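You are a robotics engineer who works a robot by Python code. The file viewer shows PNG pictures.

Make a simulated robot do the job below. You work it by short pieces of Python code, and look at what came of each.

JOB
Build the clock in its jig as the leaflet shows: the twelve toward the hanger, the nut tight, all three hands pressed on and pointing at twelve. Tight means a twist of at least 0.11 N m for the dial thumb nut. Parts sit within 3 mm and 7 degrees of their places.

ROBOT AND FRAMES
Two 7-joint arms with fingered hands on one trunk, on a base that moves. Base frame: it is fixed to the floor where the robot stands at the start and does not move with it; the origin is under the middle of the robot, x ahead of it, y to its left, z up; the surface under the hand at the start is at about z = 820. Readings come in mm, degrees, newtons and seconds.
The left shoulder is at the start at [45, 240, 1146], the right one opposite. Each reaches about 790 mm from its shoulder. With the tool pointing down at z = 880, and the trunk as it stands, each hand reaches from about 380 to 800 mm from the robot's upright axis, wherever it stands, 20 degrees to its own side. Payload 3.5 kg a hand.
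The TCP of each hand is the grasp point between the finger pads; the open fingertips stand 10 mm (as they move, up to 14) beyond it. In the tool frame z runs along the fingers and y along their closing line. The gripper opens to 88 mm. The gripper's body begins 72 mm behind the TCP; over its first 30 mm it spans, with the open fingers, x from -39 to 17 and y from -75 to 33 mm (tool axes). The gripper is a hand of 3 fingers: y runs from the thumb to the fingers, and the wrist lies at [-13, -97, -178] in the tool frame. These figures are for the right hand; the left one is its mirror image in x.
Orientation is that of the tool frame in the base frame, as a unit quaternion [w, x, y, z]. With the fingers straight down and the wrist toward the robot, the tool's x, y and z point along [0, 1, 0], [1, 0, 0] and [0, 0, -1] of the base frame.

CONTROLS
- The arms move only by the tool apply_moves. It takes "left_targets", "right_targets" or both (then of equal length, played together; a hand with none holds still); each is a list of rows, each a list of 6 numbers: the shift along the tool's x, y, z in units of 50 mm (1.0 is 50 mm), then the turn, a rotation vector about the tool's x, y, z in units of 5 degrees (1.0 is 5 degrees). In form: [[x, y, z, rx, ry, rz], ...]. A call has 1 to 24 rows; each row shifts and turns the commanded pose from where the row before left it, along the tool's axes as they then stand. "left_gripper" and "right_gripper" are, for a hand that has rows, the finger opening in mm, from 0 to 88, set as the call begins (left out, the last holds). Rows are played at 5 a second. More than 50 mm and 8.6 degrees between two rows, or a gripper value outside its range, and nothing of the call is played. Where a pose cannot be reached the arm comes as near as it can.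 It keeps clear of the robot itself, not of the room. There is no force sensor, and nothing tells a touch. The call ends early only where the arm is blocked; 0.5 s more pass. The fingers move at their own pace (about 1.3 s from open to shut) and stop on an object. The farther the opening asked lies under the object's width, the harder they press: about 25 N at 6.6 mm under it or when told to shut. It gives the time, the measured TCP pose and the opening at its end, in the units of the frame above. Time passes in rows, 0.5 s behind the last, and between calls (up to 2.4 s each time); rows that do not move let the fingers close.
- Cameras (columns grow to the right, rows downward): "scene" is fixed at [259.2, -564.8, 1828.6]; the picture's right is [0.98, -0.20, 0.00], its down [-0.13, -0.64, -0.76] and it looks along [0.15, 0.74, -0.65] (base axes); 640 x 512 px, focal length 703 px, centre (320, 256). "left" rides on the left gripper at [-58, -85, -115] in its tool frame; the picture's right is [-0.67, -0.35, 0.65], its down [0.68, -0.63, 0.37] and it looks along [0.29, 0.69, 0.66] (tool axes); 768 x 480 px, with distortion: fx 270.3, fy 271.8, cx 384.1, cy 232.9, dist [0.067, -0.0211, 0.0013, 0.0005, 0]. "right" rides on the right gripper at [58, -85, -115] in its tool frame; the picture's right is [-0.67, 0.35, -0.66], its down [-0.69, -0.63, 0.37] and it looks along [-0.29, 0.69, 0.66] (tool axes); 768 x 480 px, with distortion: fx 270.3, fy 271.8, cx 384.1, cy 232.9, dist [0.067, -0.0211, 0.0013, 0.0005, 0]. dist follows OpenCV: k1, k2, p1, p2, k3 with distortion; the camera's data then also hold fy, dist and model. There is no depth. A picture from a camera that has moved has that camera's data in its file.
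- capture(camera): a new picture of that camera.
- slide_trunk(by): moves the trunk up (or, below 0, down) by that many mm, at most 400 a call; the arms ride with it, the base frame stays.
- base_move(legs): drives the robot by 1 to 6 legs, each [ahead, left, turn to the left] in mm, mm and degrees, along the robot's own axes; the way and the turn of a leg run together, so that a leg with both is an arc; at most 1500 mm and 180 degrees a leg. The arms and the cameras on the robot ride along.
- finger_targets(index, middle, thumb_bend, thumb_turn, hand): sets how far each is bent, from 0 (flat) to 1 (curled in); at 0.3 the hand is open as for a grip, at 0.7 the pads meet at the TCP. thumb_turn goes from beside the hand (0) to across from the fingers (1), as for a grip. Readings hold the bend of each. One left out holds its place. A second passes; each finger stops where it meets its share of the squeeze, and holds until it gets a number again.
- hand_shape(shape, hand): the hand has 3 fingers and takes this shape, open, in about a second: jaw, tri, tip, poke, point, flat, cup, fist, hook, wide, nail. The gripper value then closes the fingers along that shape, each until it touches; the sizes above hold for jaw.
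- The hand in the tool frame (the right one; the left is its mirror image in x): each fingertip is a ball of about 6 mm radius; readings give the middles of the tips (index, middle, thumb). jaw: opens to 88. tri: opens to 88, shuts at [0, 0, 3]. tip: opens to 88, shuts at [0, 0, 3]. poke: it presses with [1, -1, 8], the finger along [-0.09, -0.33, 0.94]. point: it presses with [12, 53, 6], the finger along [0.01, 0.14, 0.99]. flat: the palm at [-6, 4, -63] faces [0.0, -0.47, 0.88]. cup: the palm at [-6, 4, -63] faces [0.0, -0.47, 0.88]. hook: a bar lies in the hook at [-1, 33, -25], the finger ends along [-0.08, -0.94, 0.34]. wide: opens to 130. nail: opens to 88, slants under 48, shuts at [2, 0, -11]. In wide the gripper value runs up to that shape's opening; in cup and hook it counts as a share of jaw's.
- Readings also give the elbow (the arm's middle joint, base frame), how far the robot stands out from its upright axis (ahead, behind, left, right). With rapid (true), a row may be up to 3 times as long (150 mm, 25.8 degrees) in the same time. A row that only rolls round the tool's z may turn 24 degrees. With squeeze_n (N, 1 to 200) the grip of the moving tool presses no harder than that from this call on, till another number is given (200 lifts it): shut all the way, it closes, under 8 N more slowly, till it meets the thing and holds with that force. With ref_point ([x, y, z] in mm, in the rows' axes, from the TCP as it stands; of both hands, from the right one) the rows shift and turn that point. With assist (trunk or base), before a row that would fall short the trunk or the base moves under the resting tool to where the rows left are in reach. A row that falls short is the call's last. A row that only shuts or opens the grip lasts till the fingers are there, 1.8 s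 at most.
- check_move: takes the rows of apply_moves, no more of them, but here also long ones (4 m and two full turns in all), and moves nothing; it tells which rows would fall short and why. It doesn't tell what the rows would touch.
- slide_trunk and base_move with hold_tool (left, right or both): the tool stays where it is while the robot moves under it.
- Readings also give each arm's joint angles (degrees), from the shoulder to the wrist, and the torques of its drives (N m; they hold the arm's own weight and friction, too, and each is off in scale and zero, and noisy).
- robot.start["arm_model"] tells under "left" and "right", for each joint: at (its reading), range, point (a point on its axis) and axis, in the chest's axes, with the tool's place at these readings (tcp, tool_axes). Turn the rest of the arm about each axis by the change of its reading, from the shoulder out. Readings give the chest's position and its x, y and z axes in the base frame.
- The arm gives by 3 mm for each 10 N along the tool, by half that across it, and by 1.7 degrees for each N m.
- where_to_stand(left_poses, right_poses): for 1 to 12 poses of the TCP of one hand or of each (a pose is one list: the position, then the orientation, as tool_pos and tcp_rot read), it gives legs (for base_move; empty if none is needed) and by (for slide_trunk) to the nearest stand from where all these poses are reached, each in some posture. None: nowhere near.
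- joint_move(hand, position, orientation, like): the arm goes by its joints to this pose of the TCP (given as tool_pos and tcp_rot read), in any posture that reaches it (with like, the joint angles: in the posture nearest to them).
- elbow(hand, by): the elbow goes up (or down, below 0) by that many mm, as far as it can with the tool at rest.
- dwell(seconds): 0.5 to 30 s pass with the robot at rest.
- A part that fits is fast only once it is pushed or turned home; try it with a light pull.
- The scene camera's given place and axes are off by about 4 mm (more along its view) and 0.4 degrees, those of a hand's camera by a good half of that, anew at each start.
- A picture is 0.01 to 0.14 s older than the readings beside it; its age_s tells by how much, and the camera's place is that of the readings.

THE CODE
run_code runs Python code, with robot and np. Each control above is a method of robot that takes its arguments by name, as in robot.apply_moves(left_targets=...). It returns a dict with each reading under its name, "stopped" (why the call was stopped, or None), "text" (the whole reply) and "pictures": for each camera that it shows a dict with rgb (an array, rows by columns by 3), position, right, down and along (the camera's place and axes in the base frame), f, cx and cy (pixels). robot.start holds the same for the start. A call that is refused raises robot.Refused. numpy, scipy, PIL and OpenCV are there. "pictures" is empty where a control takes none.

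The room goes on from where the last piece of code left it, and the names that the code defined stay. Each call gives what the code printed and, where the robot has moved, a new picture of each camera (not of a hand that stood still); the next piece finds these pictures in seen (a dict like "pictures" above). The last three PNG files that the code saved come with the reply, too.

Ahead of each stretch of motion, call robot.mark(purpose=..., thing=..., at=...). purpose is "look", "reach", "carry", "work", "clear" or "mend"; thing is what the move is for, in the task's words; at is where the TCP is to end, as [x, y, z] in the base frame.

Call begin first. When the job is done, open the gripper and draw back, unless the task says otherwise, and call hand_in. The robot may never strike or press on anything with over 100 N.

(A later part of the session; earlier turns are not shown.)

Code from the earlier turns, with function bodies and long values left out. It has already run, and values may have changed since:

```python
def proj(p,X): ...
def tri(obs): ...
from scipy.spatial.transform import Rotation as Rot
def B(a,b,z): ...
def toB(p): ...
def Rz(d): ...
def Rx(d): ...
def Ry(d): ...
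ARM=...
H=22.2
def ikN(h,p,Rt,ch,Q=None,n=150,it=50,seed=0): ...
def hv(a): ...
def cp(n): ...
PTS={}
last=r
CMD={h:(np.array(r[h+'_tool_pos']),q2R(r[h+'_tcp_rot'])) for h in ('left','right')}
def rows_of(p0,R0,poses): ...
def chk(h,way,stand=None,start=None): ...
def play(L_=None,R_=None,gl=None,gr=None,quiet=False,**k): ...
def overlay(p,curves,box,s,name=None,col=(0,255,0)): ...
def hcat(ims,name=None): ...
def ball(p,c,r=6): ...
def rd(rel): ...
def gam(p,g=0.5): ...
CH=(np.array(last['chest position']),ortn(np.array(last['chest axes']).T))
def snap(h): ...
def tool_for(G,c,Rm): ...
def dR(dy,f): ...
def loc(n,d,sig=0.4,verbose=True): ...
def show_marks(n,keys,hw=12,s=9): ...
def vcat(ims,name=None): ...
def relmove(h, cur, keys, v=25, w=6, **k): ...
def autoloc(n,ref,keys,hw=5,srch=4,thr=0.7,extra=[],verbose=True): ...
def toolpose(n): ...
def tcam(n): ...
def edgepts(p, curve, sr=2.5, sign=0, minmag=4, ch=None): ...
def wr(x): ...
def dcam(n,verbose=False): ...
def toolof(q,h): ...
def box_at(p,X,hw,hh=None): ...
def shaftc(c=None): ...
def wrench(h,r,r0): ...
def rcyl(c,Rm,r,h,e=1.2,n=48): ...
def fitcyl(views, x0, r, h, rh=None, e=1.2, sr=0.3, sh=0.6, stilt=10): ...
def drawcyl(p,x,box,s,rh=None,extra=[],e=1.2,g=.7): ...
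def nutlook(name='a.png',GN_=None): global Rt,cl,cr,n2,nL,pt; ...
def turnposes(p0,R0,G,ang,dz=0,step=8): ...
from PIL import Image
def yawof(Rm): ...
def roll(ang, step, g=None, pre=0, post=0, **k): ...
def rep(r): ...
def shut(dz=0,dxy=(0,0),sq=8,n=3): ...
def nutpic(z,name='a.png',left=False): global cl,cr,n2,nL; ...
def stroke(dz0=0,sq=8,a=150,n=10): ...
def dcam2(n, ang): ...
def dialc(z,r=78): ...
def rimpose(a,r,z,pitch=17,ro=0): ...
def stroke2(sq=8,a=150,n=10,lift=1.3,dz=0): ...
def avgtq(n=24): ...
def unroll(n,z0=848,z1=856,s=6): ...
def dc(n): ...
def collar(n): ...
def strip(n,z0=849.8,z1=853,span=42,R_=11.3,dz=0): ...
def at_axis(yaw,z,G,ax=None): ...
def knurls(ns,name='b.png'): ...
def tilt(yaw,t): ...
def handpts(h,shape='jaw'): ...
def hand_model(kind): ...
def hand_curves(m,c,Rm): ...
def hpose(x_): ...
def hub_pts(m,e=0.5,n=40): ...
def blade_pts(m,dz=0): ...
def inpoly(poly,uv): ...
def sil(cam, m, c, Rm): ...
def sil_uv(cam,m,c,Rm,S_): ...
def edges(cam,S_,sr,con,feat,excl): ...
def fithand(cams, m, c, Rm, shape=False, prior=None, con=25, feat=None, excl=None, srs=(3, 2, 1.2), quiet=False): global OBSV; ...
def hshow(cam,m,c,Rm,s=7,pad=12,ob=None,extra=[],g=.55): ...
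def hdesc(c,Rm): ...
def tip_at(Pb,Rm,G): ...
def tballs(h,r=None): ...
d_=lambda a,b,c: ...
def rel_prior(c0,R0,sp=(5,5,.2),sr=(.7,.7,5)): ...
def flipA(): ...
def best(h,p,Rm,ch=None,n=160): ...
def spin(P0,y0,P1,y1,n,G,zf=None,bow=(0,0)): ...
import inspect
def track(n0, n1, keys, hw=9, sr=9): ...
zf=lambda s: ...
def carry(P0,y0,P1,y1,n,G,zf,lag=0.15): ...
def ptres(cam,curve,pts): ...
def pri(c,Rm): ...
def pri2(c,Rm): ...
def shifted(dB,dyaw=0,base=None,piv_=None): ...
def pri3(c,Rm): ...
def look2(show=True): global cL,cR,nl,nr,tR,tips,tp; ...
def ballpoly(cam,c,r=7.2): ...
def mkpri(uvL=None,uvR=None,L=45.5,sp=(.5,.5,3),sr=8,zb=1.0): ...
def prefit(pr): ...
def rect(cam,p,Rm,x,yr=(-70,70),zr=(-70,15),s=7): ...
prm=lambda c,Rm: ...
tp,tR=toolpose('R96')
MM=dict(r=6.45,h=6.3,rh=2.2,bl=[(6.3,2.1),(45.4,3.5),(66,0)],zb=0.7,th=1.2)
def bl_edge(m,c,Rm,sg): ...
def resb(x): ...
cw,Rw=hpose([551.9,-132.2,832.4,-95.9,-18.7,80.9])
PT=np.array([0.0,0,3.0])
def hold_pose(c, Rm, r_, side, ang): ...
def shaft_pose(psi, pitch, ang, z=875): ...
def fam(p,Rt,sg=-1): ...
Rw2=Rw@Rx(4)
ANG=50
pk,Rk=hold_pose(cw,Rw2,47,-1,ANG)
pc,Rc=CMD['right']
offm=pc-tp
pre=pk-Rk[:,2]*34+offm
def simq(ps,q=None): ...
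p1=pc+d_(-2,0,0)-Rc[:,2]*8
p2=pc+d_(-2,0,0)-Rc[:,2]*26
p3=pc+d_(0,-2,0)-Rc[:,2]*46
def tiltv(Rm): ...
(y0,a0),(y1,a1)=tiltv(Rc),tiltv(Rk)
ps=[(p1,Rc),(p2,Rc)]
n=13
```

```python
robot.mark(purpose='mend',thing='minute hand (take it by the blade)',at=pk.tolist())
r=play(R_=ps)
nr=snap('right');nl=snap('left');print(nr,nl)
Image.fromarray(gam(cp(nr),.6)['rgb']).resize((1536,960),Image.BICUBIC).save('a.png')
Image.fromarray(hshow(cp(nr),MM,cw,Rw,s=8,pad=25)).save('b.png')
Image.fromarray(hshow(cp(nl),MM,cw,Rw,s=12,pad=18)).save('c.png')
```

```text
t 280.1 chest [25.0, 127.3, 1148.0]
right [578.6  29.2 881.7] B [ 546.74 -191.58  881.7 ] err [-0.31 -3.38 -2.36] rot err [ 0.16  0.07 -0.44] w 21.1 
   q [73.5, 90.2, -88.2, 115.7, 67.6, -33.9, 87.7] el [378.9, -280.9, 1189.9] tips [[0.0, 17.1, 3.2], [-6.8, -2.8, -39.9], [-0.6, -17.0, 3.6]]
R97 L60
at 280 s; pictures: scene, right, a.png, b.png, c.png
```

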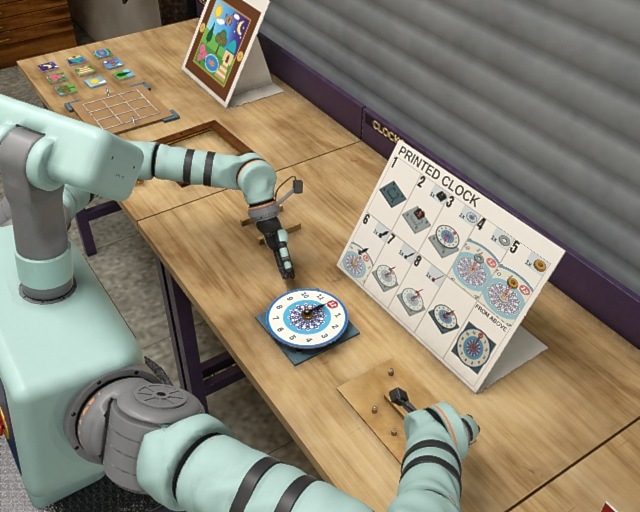

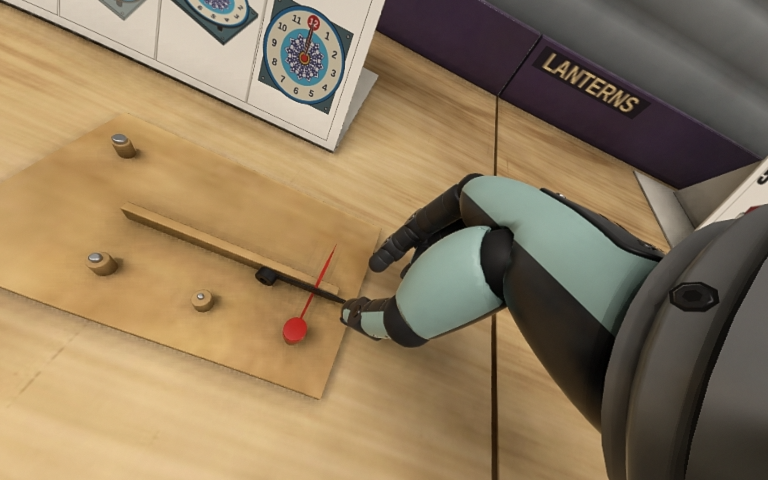

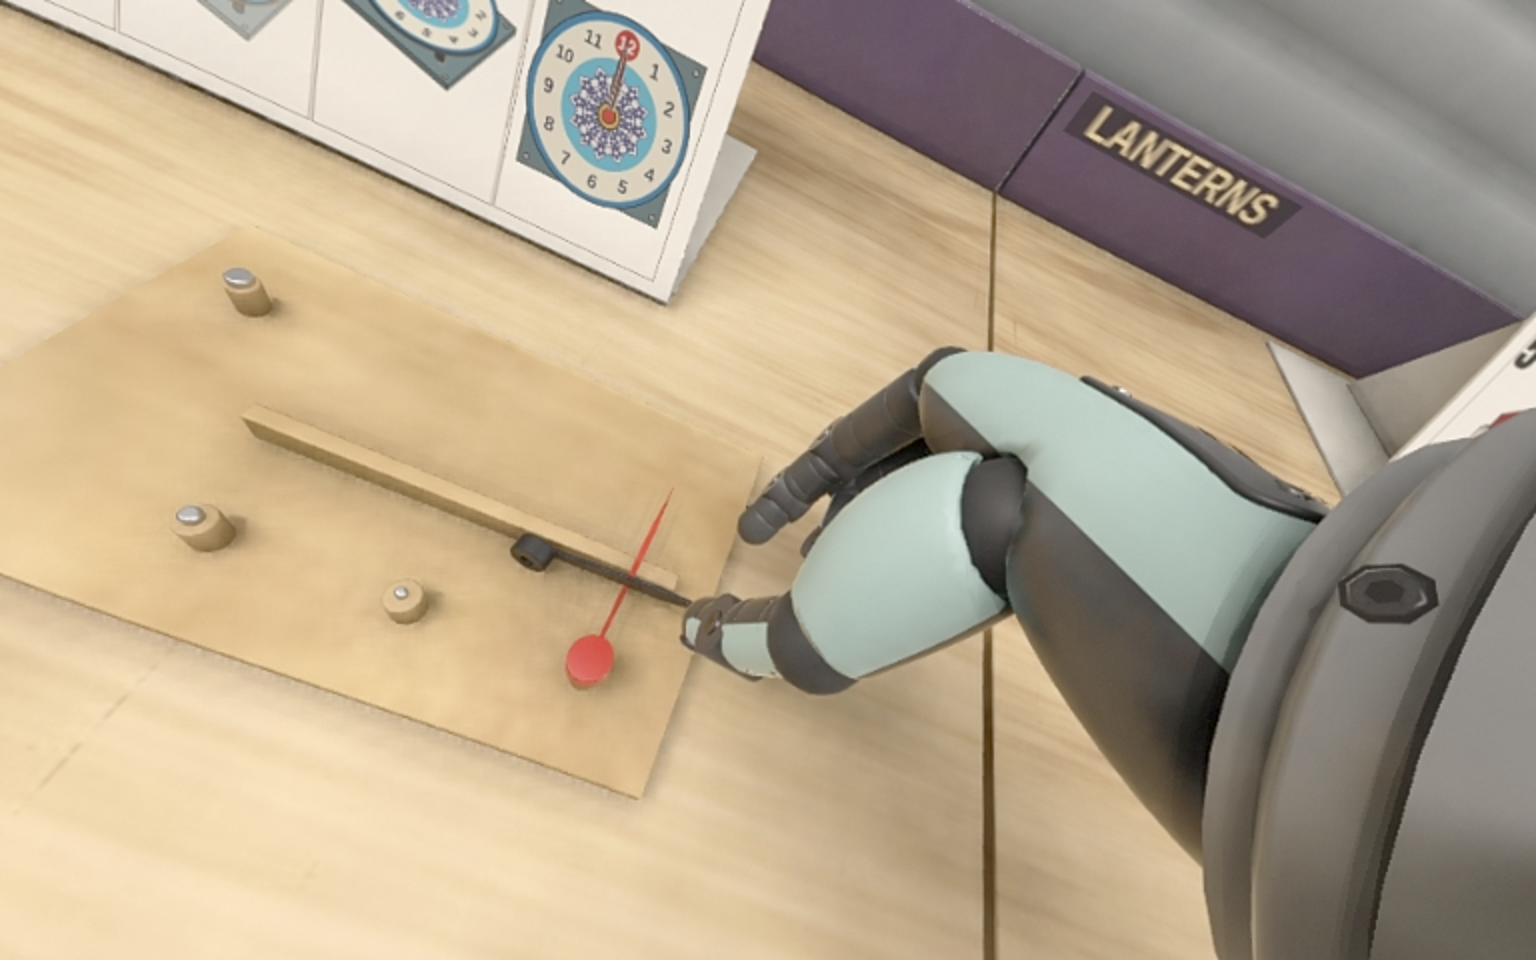

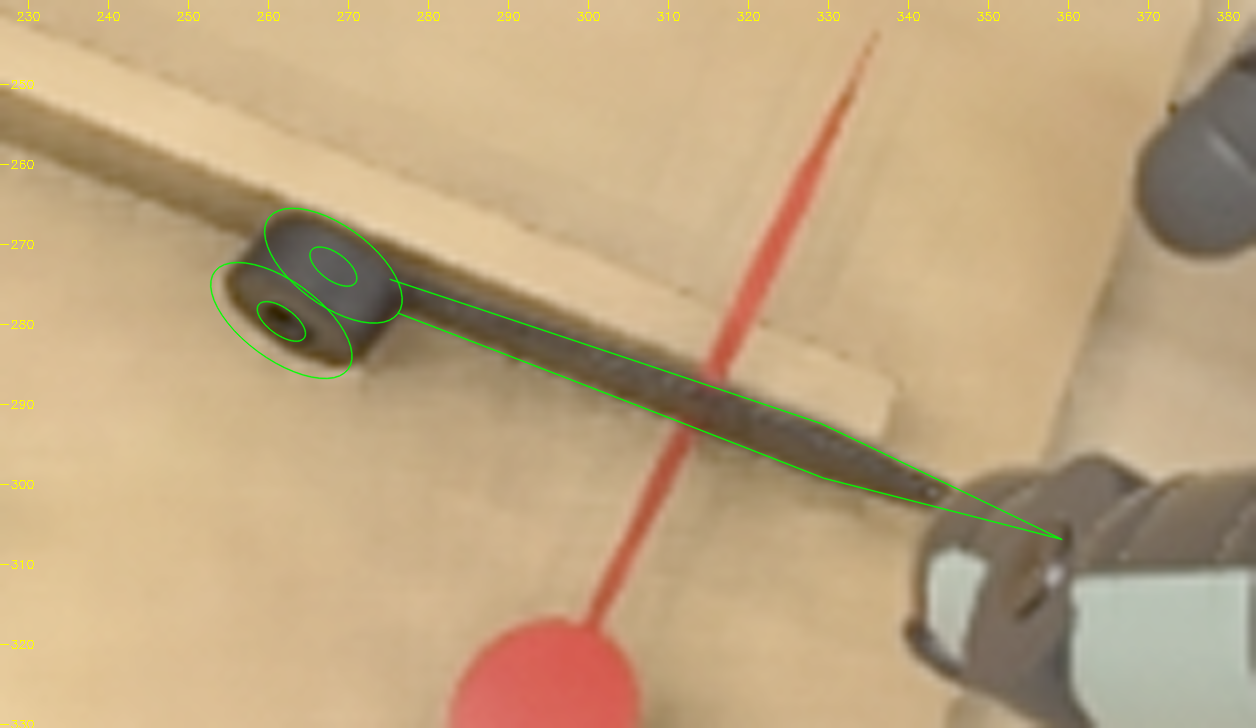

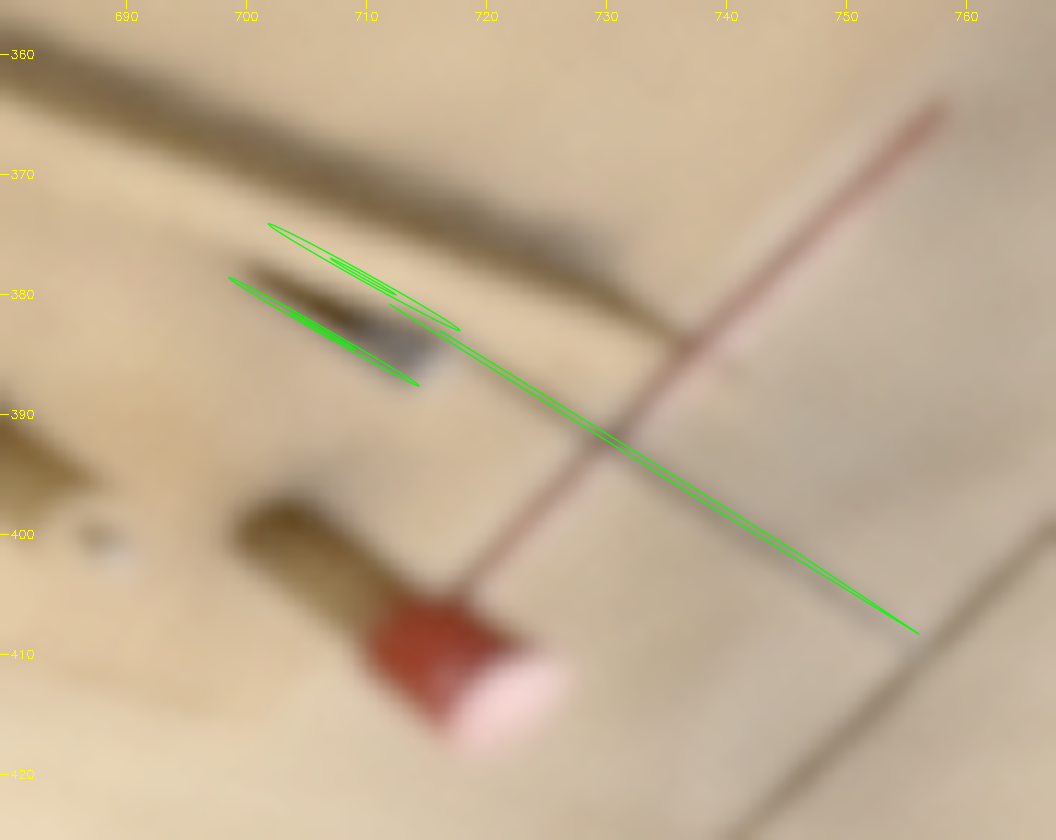

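```python
ks=['peg washer','peg hr','peg min','sec top','sec tip','rail c']
Image.fromarray(show_marks('R97',ks,hw=15,s=10)).save('a.png')
print([(k,proj(cp('R97'),PTS[k])[0].round(1)) for k in ks])
```

```text
[('peg washer', array([117. , 137.2])), ('peg hr', array([ 92.3, 255.6])), ('peg min', array([198.7, 295.1])), ('sec top', array([292.9, 328. ])), ('sec tip', array([336.2, 241.3])), ('rail c', array([117.8, 208.1]))]
at 280 s; pictures: a.png
```

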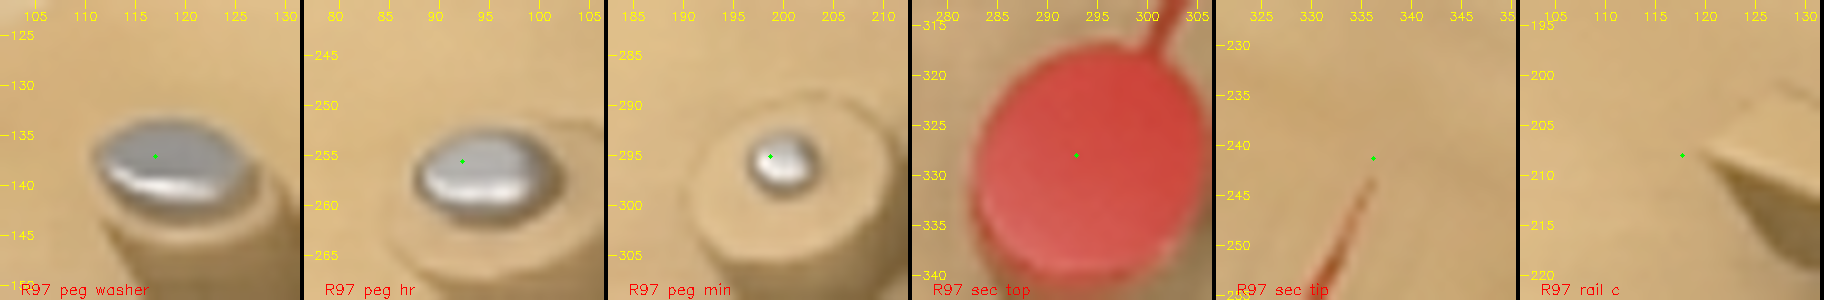

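```python
loc('R97',[('peg washer',(118.5,136.9)),('peg hr',(94.2,255.8)),('peg min',(199.7,295.0)),('sec top',(294.3,328.2)),('sec tip',(336.4,242.4)),('rail c',(119.8,207.6))])
tp,tR=toolpose('R97');print('tool',toB(tp),'cmd-true',toB(CMD['right'][0]-tp),np.degrees(Rot.from_matrix(tR@CMD['right'][1].T).as_rotvec()))
ci,Ri=cw,Rw
prm=lambda c,Rm: np.r_[(c-ci)/2,np.degrees(Rot.from_matrix(Rm@Ri.T).as_rotvec())/6,(proj(cp('R96'),c+Rm@[66,0,.7])[0]-[345.7,471])/1.5,(proj(cp('L59'),c+Rm@[66,0,.7])[0]-[758,411.5])/2]
ex97=[[(342,297),(400,290),(400,340),(338,330)],[(311,283),(320,283),(316,297),(308,297)]]
ex96=[[(330,290),(400,290),(400,345),(368,342),(340,324)],[(345,362),(375,378),(370,392),(343,376)]]
MM=dict(r=6.3,h=6.0,rh=2.2,bl=[(6.2,2.1),(45.4,3.5),(66,0)],zb=0.7,th=1.2)
m_,cw2,Rw2=fithand([cp('R97'),cp('R96')],MM,cw,Rw,shape=True,prior=prm,con=12,srs=(3,2,1.2),excl=[ex97,ex96])
print(hdesc(cw2,Rw2),'tip',toB(cw2+Rw2@[66,0,.7]),'pinch',toB(cw2+Rw2@[47,0,.7]))
Image.fromarray(hcat([hshow(cp('R97'),m_,cw2,Rw2,s=10,pad=10,ob=OBSV[0]),hshow(cp('R96'),m_,cw2,Rw2,s=5,pad=10,ob=OBSV[1])])).save('b.png')
```

```text
R97 PE [-0.48 -0.27 -0.29  0.   -0.02 -0.12] res [0.38 0.34 0.33 0.44 1.04 0.61]
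tool [ 547.36 -190.24  882.86] cmd-true [0.95 1.67 1.2 ] [ 0.14  0.05 -0.27]
n [87, 65] rms 0.23 sd [0.21 0.16 0.31 0.33 1.17 0.47 0.09 0.24 0.2  0.27 0.72 0.1  0.36] {'r': np.float64(6.329436645722893), 'h': np.float64(7.1799577144908895), 'rh': 2.2, 'bl': [(6.2, np.float64(4.79658021684907)), (np.float64(46.3997125565034), np.float64(3.271529076356554)), (np.float64(66.38822206108789), 0)], 'zb': np.float64(0.04387059512338362), 'th': 1.2}
foot [ 553.54 -131.96  831.22] heading -98.8 blade rise 19.9 axis [-0.99  0.16  0.03] tip [ 543.33 -193.16  853.74] pinch [ 546.07 -175.51  847.26]
at 280 s; pictures: b.png
```

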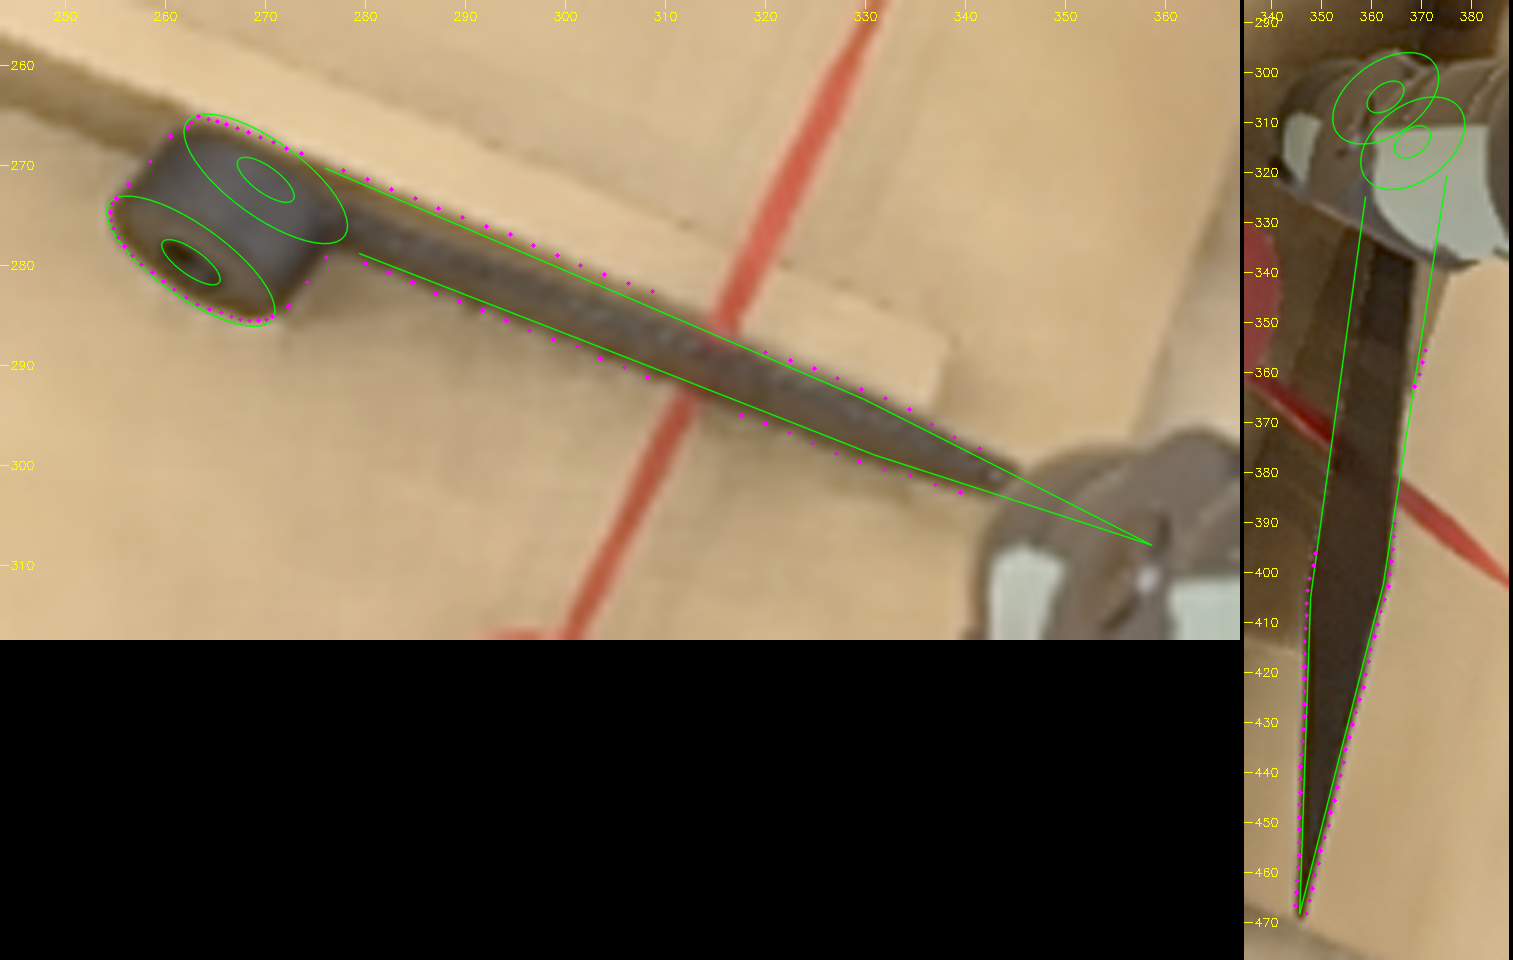

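```python
ex97b=ex97+[[(262,260),(312,276),(310,287),(277,274.5),(266,268)]]
MM=dict(r=6.3,h=6.2,rh=2.2,bl=[(6.2,2.1),(46,3.4),(66,0)],zb=0.7,th=1.2)
m_,cw2,Rw2=fithand([cp('R97'),cp('R96')],MM,cw,Rw,prior=prm,con=12,srs=(2,1.5,1.2),excl=[ex97b,ex96+[[(366,345),(376,345),(372,366),(366,366)]]])
print(hdesc(cw2,Rw2),'tip',toB(cw2+Rw2@[66,0,.7]),'pinch',toB(cw2+Rw2@[47,0,.7]))
offm=CMD['right'][0]-tp
pk,Rk=hold_pose(cw2,Rw2,47,-1,ANG);print(np.degrees(Rot.from_matrix(Rk@CMD['right'][1].T).as_rotvec()))
pc,Rc=CMD['right'];pg=pk+offm-Rk[:,2]*8;rv=Rot.from_matrix(Rk@Rc.T).as_rotvec()
ps=[(pc+(pg-pc)*f,Rot.from_rotvec(rv*f).as_matrix()@Rc) for f in(.15,.45,.78,1)]
r=play(R_=ps,gr=13,squeeze_n=25)
nr=snap('right');nl=snap('left');print(nr,nl)
d=track('R97',nr,ks,sr=6);print(d)
Image.fromarray(show_marks(nr,ks,hw=15,s=10)).save('a.png')
Image.fromarray(hshow(cp(nr),MM,cw2,Rw2,s=8,pad=35)).save('b.png')
Image.fromarray(hshow(cp(nl),MM,cw2,Rw2,s=12,pad=22)).save('c.png')
```

```text
n [62, 64] rms 0.19 sd [0.1  0.09 0.2  0.34 0.9  0.39] 
foot [ 552.4  -131.76  832.06] heading -96.5 blade rise 18.9 axis [-0.99  0.12  0.03] tip [ 544.59 -193.71  853.46] pinch [ 546.63 -175.85  847.3 ]
[ 0.65 -3.01  0.4 ]
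t 281.4 chest [23.2, 126.5, 1148.2]
right [573.   40.  858.2] B [ 545.64 -179.47  858.2 ] err [-1.14 -1.89 -0.56] rot err [-0.    0.1  -0.08] w 11.5 
   q [67.9, 86.9, -86.5, 116.1, 50.8, -33.2, 99.7] el [389.2, -277.3, 1172.3] tips [[-0.2, 12.2, 2.2], [-6.8, -2.8, -39.9], [0.3, -12.9, 2.4]]
R98 L61
[('peg washer', (np.float64(124.06458632903514), np.float64(112.2696705746243))), ('peg hr', (np.float64(92.83216239306142), np.float64(234.65597669992377))), ('sec top', (np.float64(318.65246612931537), np.float64(320.4848996635344))), ('sec tip', (np.float64(358.73651875538684), np.float64(233.81057182736933))), ('rail c', (np.float64(121.79066840908308), np.float64(184.9197497423611)))]
at 281 s; pictures: scene, right, a.png, b.png, c.png
```

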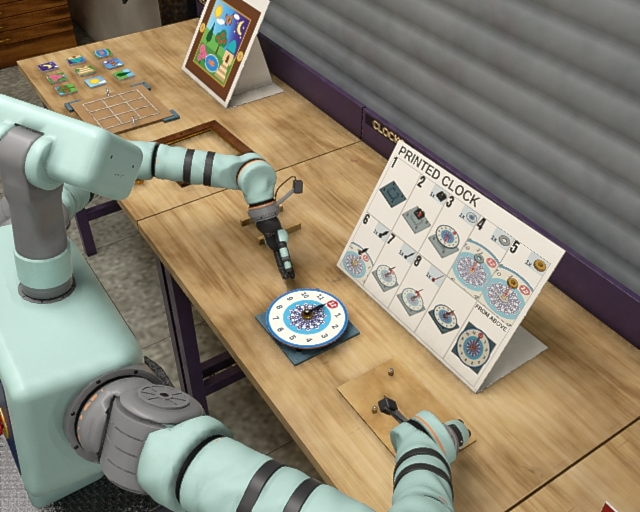

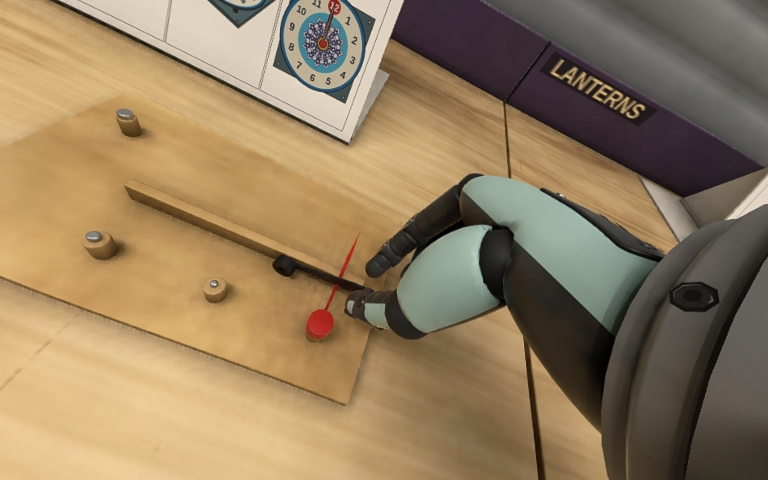

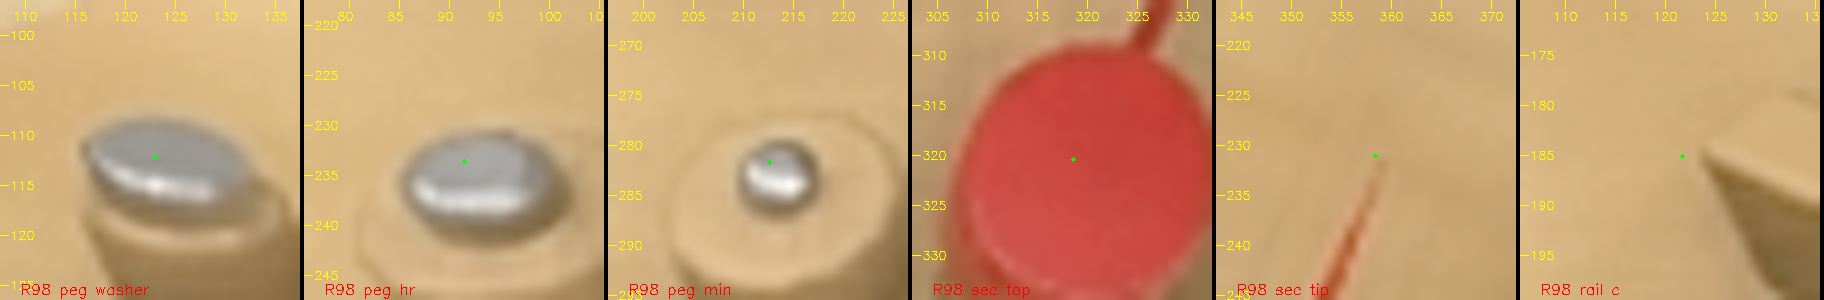

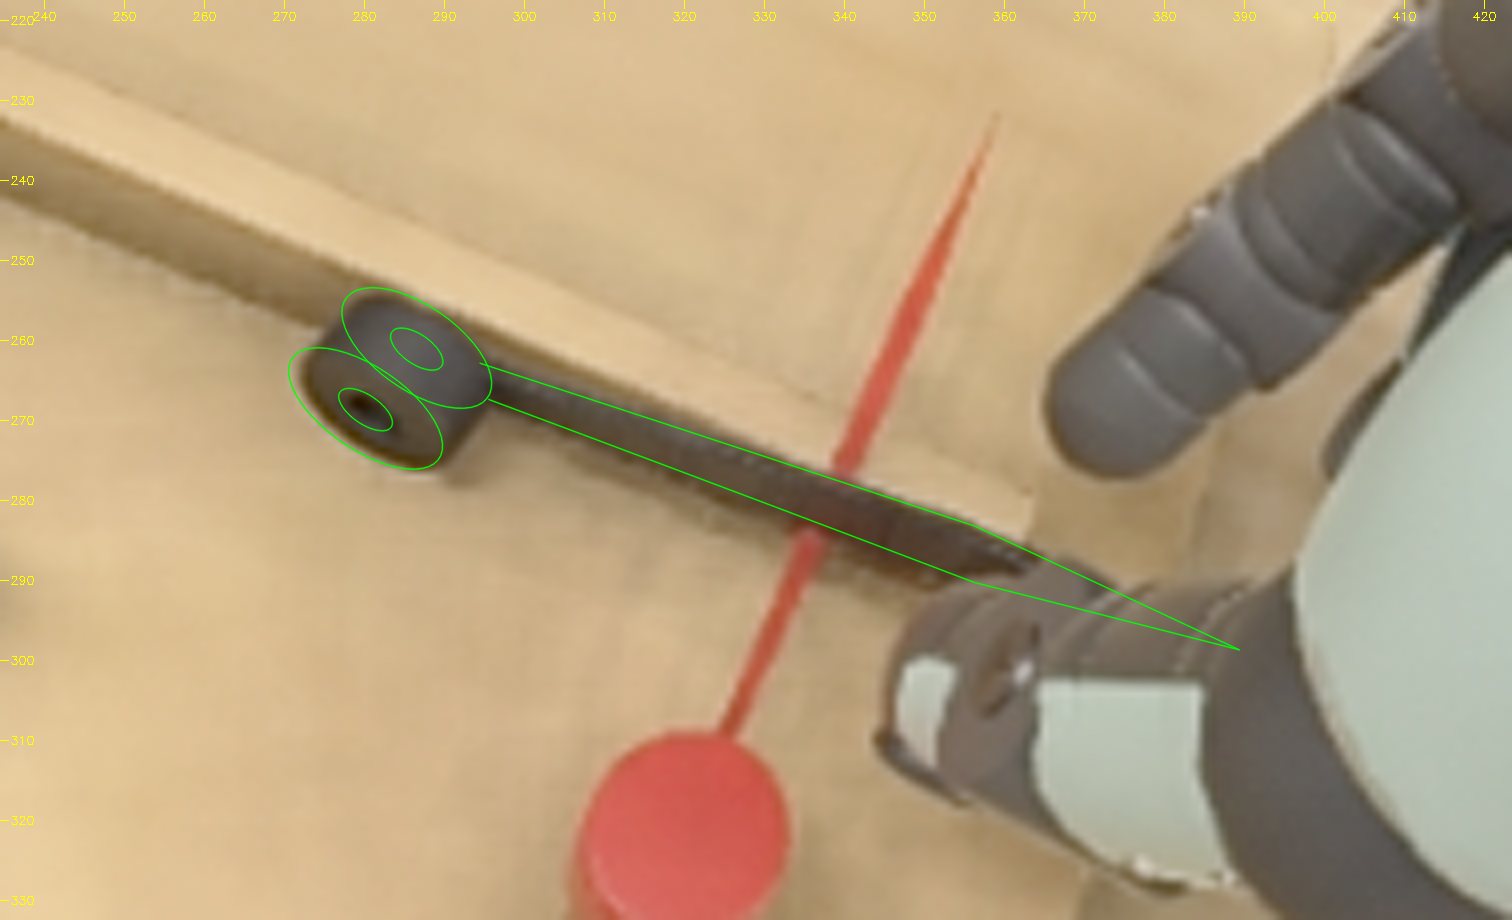

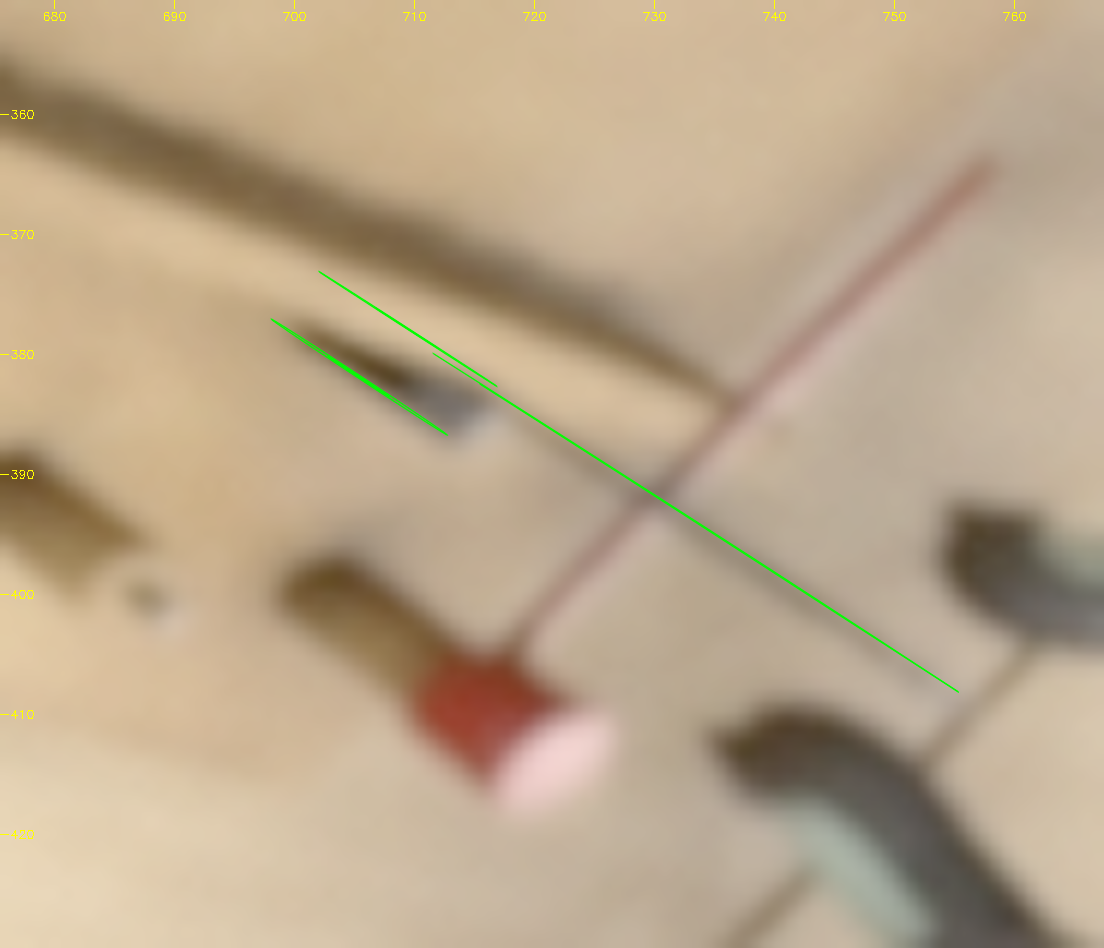

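```python
loc('R98',[('peg washer',(124.2,111.9)),('peg hr',(92.9,234.2)),('peg min',(213.5,281.8)),('sec top',(320.3,321.2)),('sec tip',(359.3,231.6)),('rail c',(123.6,184.6))])
d=track('L59','L61',['peg washer','peg hr','peg min','sec tip','rail c'],hw=6,sr=3);loc('L61',d)
tp,tR=toolpose('R98');print('tool',toB(tp),'cmd-true',toB(CMD['right'][0]-tp),np.degrees(Rot.from_matrix(tR@CMD['right'][1].T).as_rotvec()))
tips=np.array(last['right_fingertips'])@tR.T+tp
X,e=tri([(cp('R98'),344.8,310.3),(cp('L61'),735.0,412)]);print('thumb nail',toB(X),tR.T@(X-tp),e,'after',toB(X+tR[:,2]*8))
print('pinch pt in tool',tR.T@(cw2+Rw2@[47,0,.7]-tp),'blade dir',tR.T@Rw2[:,0],'axis',tR.T@Rw2[:,2])
cL=cp('L61')
Image.fromarray(overlay(gam(cL,.55),[ball(cL,tips[0]),ball(cL,tips[2])]+hand_curves(MM,cw2,Rw2)[:1],(700,370,768,440),14)).save('c.png')
cR=cp('R98')
Image.fromarray(overlay(gam(cR,.55),[ball(cR,tips[0]),ball(cR,tips[2])]+hand_curves(MM,cw2,Rw2)[:1],(320,245,410,335),11)).save('b.png')
```

```text
R98 PE [-0.7  -0.25  0.24 -0.   -0.02 -0.1 ] res [0.25 0.5  0.42 0.43 0.37 0.77]
L61 PE [ 0.05 -0.29  0.31  0.05 -0.06 -0.03] res [0.03 0.14 0.61 0.46 0.19]
tool [ 546.54 -178.65  857.16] cmd-true [0.87 0.5  1.6 ] [ 0.07 -0.1  -0.12]
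thumb nail [ 530.96 -172.64  849.3 ] [  0.72 -15.98   9.19] [0.49, 0.49] after [ 531.11 -169.76  841.85]
pinch pt in tool [-0.95  0.02 10.2 ] blade dir [-0.77  0.   -0.64] axis [-0. -1. -0.]
at 281 s; pictures: c.png, b.png
```

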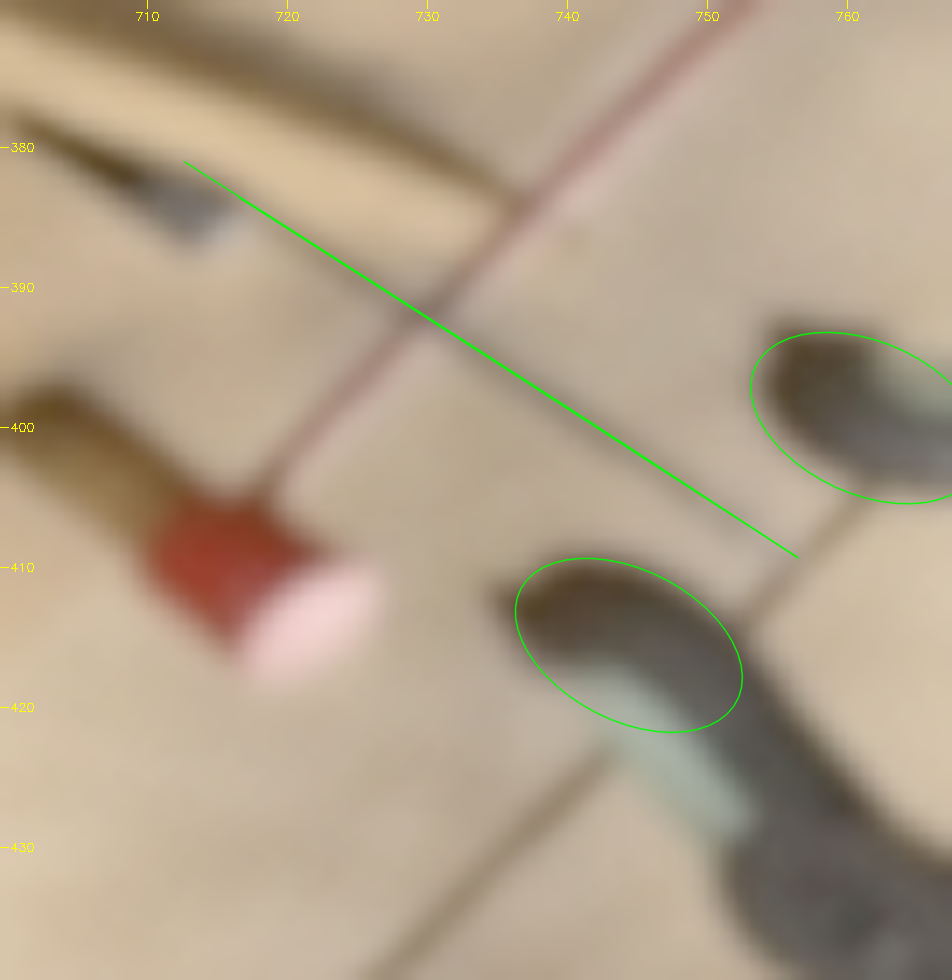

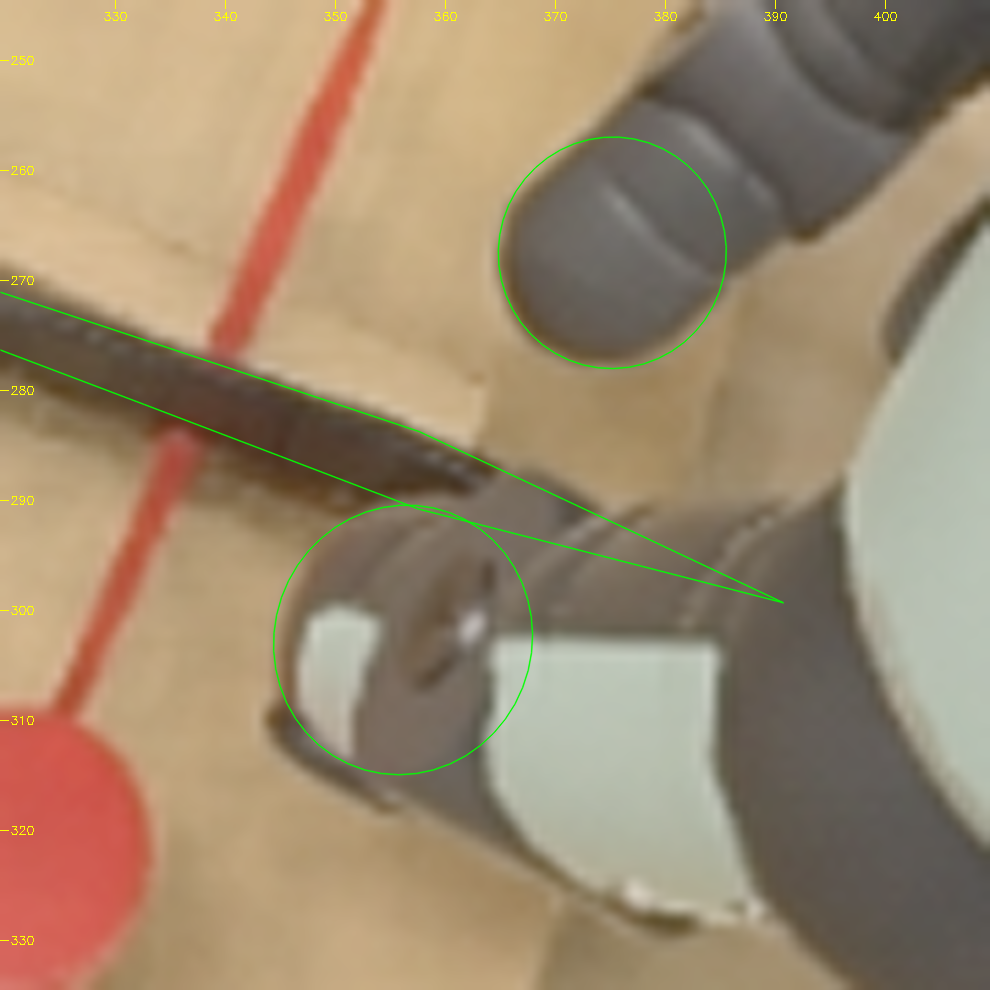

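```python
pc,Rc=CMD['right'];pg=pc+tR@[-2.7,0.2,5.9]
r=play(R_=[(pc+(pg-pc)*.55,Rc),(pg,Rc)],quiet=True)
r=play(R_=[(pg,Rc)]*5,gr=0,squeeze_n=6)
nr=snap('right');nl=snap('left');print(nr,nl)
loc(nr,track('R98',nr,['peg washer','peg hr','peg min','sec top','rail c'],sr=5));loc(nl,track('L59',nl,['peg washer','peg hr','peg min','sec tip','rail c'],hw=6,sr=3))
tp,tR=toolpose(nr);tips=np.array(last['right_fingertips'])@tR.T+tp;print('tips in part frame',(tips[[0,2]]-cw2)@Rw2)
Image.fromarray(hshow(cp(nr),MM,cw2,Rw2,s=8,pad=30)).save('b.png')
Image.fromarray(hshow(cp(nl),MM,cw2,Rw2,s=12,pad=22)).save('c.png')
```

```text
t 283.8 chest [23.2, 126.5, 1148.2]
right [574.3  40.  850.6] B [ 546.84 -179.96  850.6 ] err [ 0.04 -1.51 -1.68] rot err [-0.07  0.01 -0.09] w 0.0 
   q [66.8, 86.4, -86.2, 115.6, 49.5, -32.8, 100.3] el [384.9, -275.3, 1166.6] tips [[2.3, 5.2, 4.2], [-7.1, -3.2, -45.6], [0.0, -3.4, 3.2]]
R99 L62
R99 PE [ 0.01 -0.27 -0.04  0.02 -0.01 -0.05] res [0.1  0.11 0.35 0.46 0.25]
L62 PE [-0.   -0.15  0.16  0.03 -0.09 -0.11] res [0.12 0.25 0.45 0.5  0.1 ]
tips in part frame [[47.44  0.98 -4.62]
 [49.84  0.26  3.98]]
at 284 s; pictures: scene, right, b.png, c.png
```

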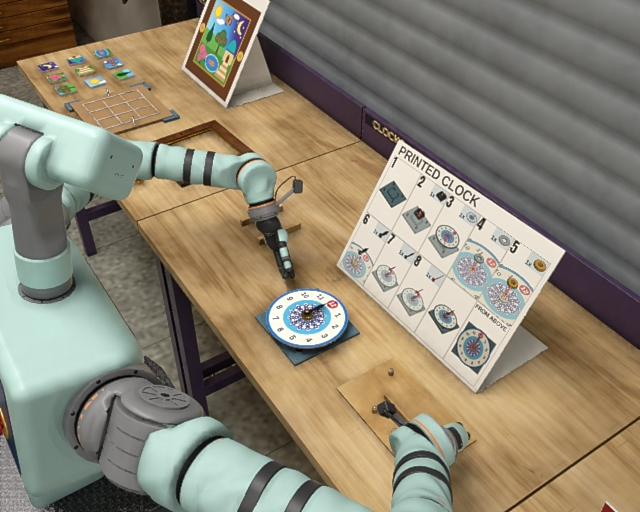

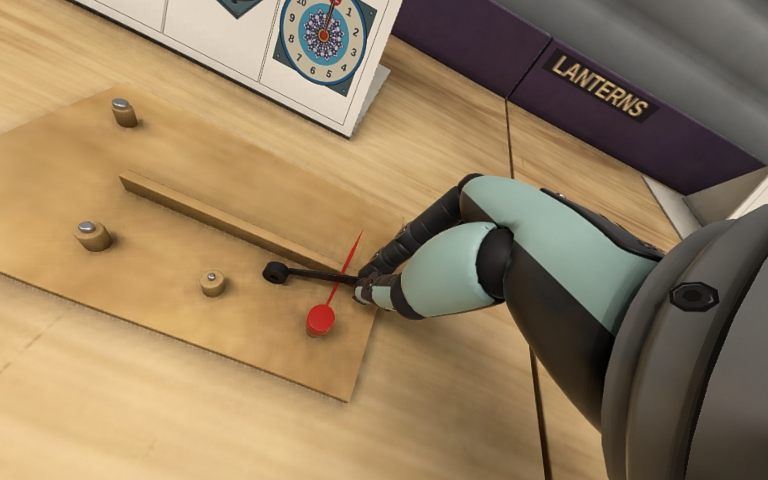

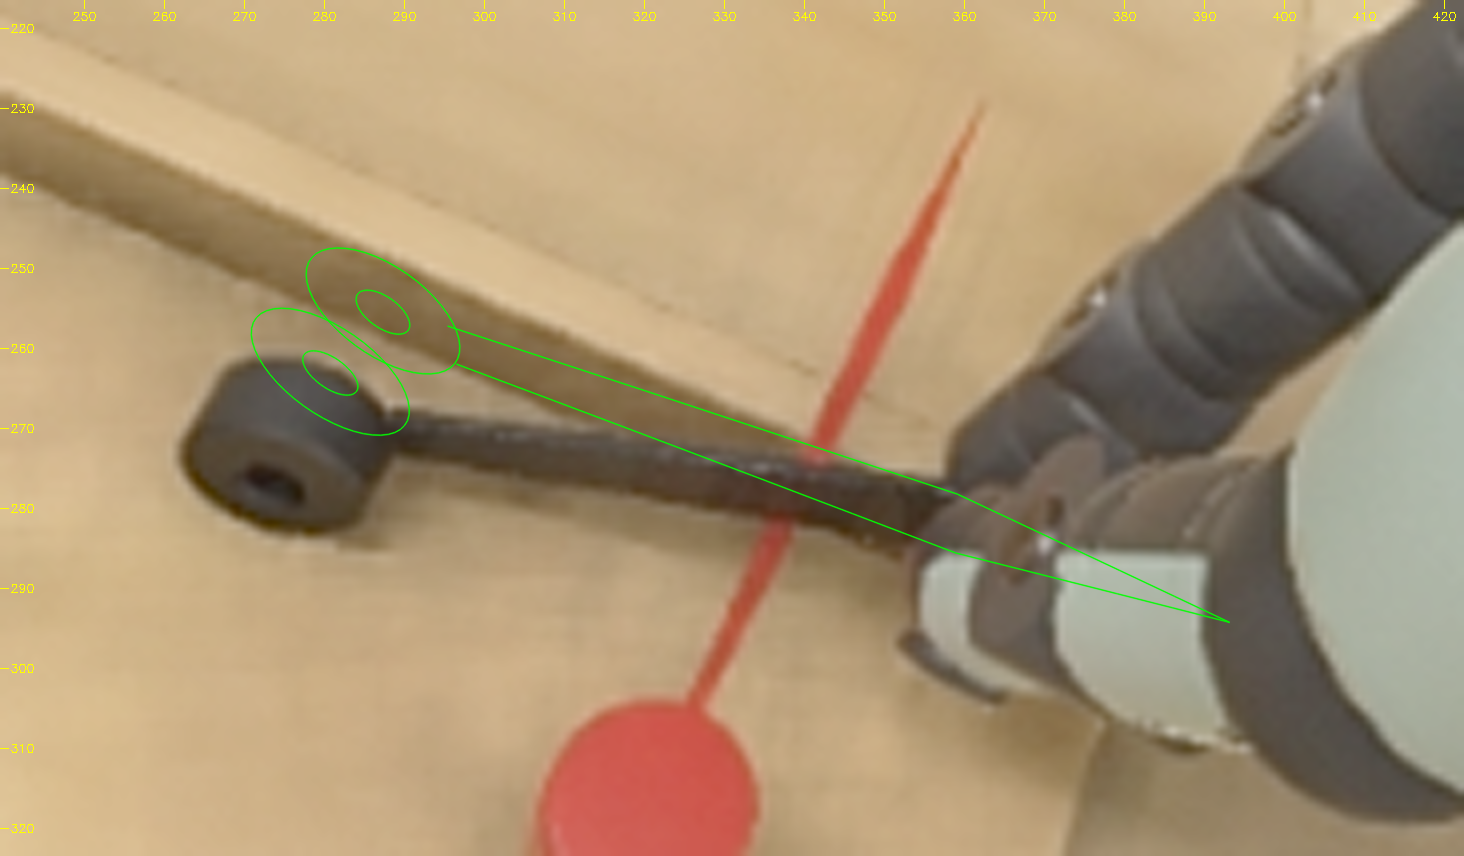

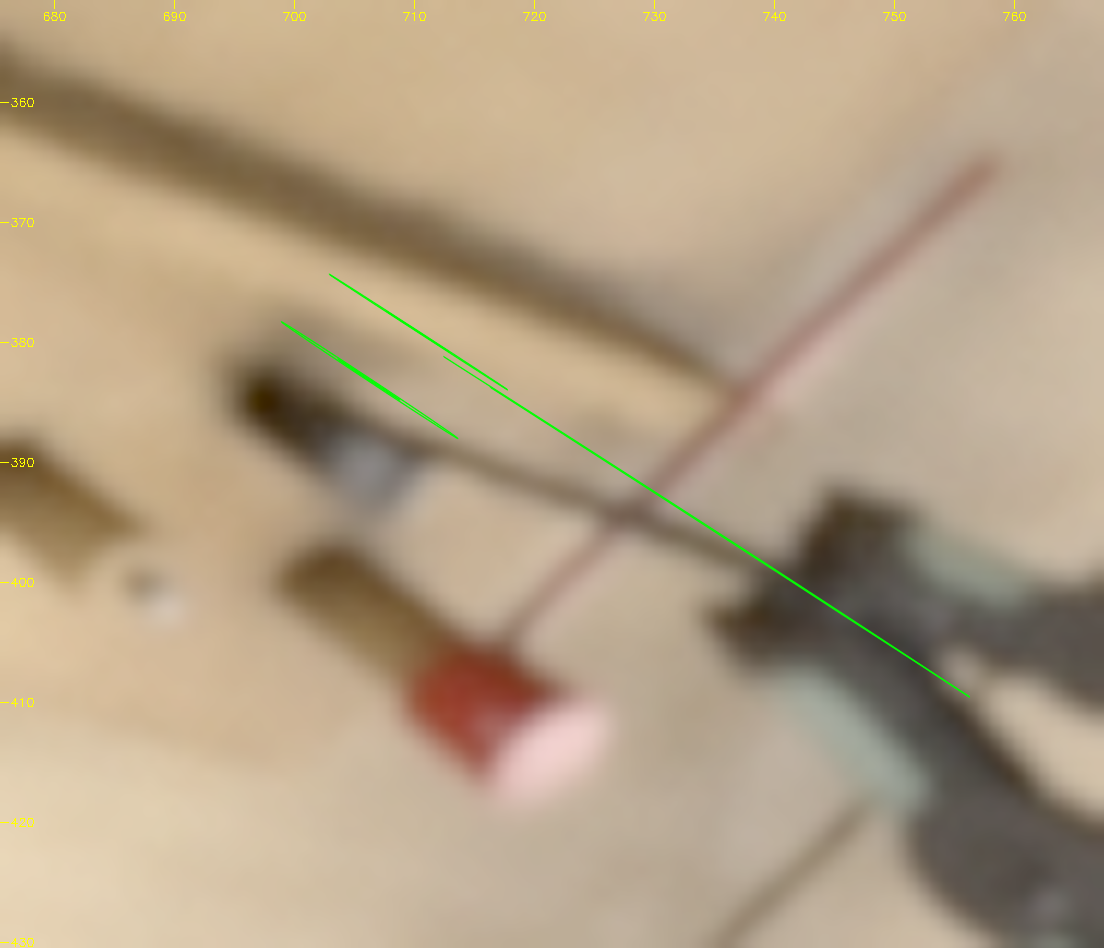

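```python
cR=cp(nr);cL=cp(nl)
pin=cw2+Rw2@[48.6,0,.7];Ri=Rz(13)@Rw2;ci=pin-Ri@[48.6,0,.7]
prm=lambda c,Rm: np.r_[(c+Rm@[48.6,0,.7]-pin)/1.5,np.degrees(Rot.from_matrix(Rm@Ri.T).as_rotvec())/8]
exR=[[(353,262),(420,240),(420,330),(348,300)],[(334,268),(346,268),(342,287),(330,287)],[(306,266),(345,272),(345,277),(306,272)]]
exL=[[(733,388),(768,388),(768,430),(733,420)],[(724,390),(733,390),(731,399),(722,399)]]
m_,c10,R10=fithand([cR,cL],MM,ci,Ri,prior=prm,con=12,srs=(4,2.5,1.5,1.2),excl=[exR,exL])
print(hdesc(c10,R10))
G10=(tR.T@(c10-tp),tR.T@R10);print(G10)
Image.fromarray(vcat([hshow(cR,m_,c10,R10,s=10,pad=10,ob=OBSV[0]),hshow(cL,m_,c10,R10,s=14,pad=10,ob=OBSV[1])])).save('b.png')
```

```text
n [68, 40] rms 0.25 sd [0.06 0.06 0.13 0.65 0.69 0.4 ] 
foot [ 542.78 -131.3   832.43] heading -83.0 blade rise 18.3 axis [-0.99 -0.08  0.12]
(array([37.39, -9.07, 35.04]), array([[-0.74,  0.65, -0.16],
       [ 0.22,  0.02, -0.97],
       [-0.63, -0.76, -0.16]]))
at 284 s; pictures: b.png
```

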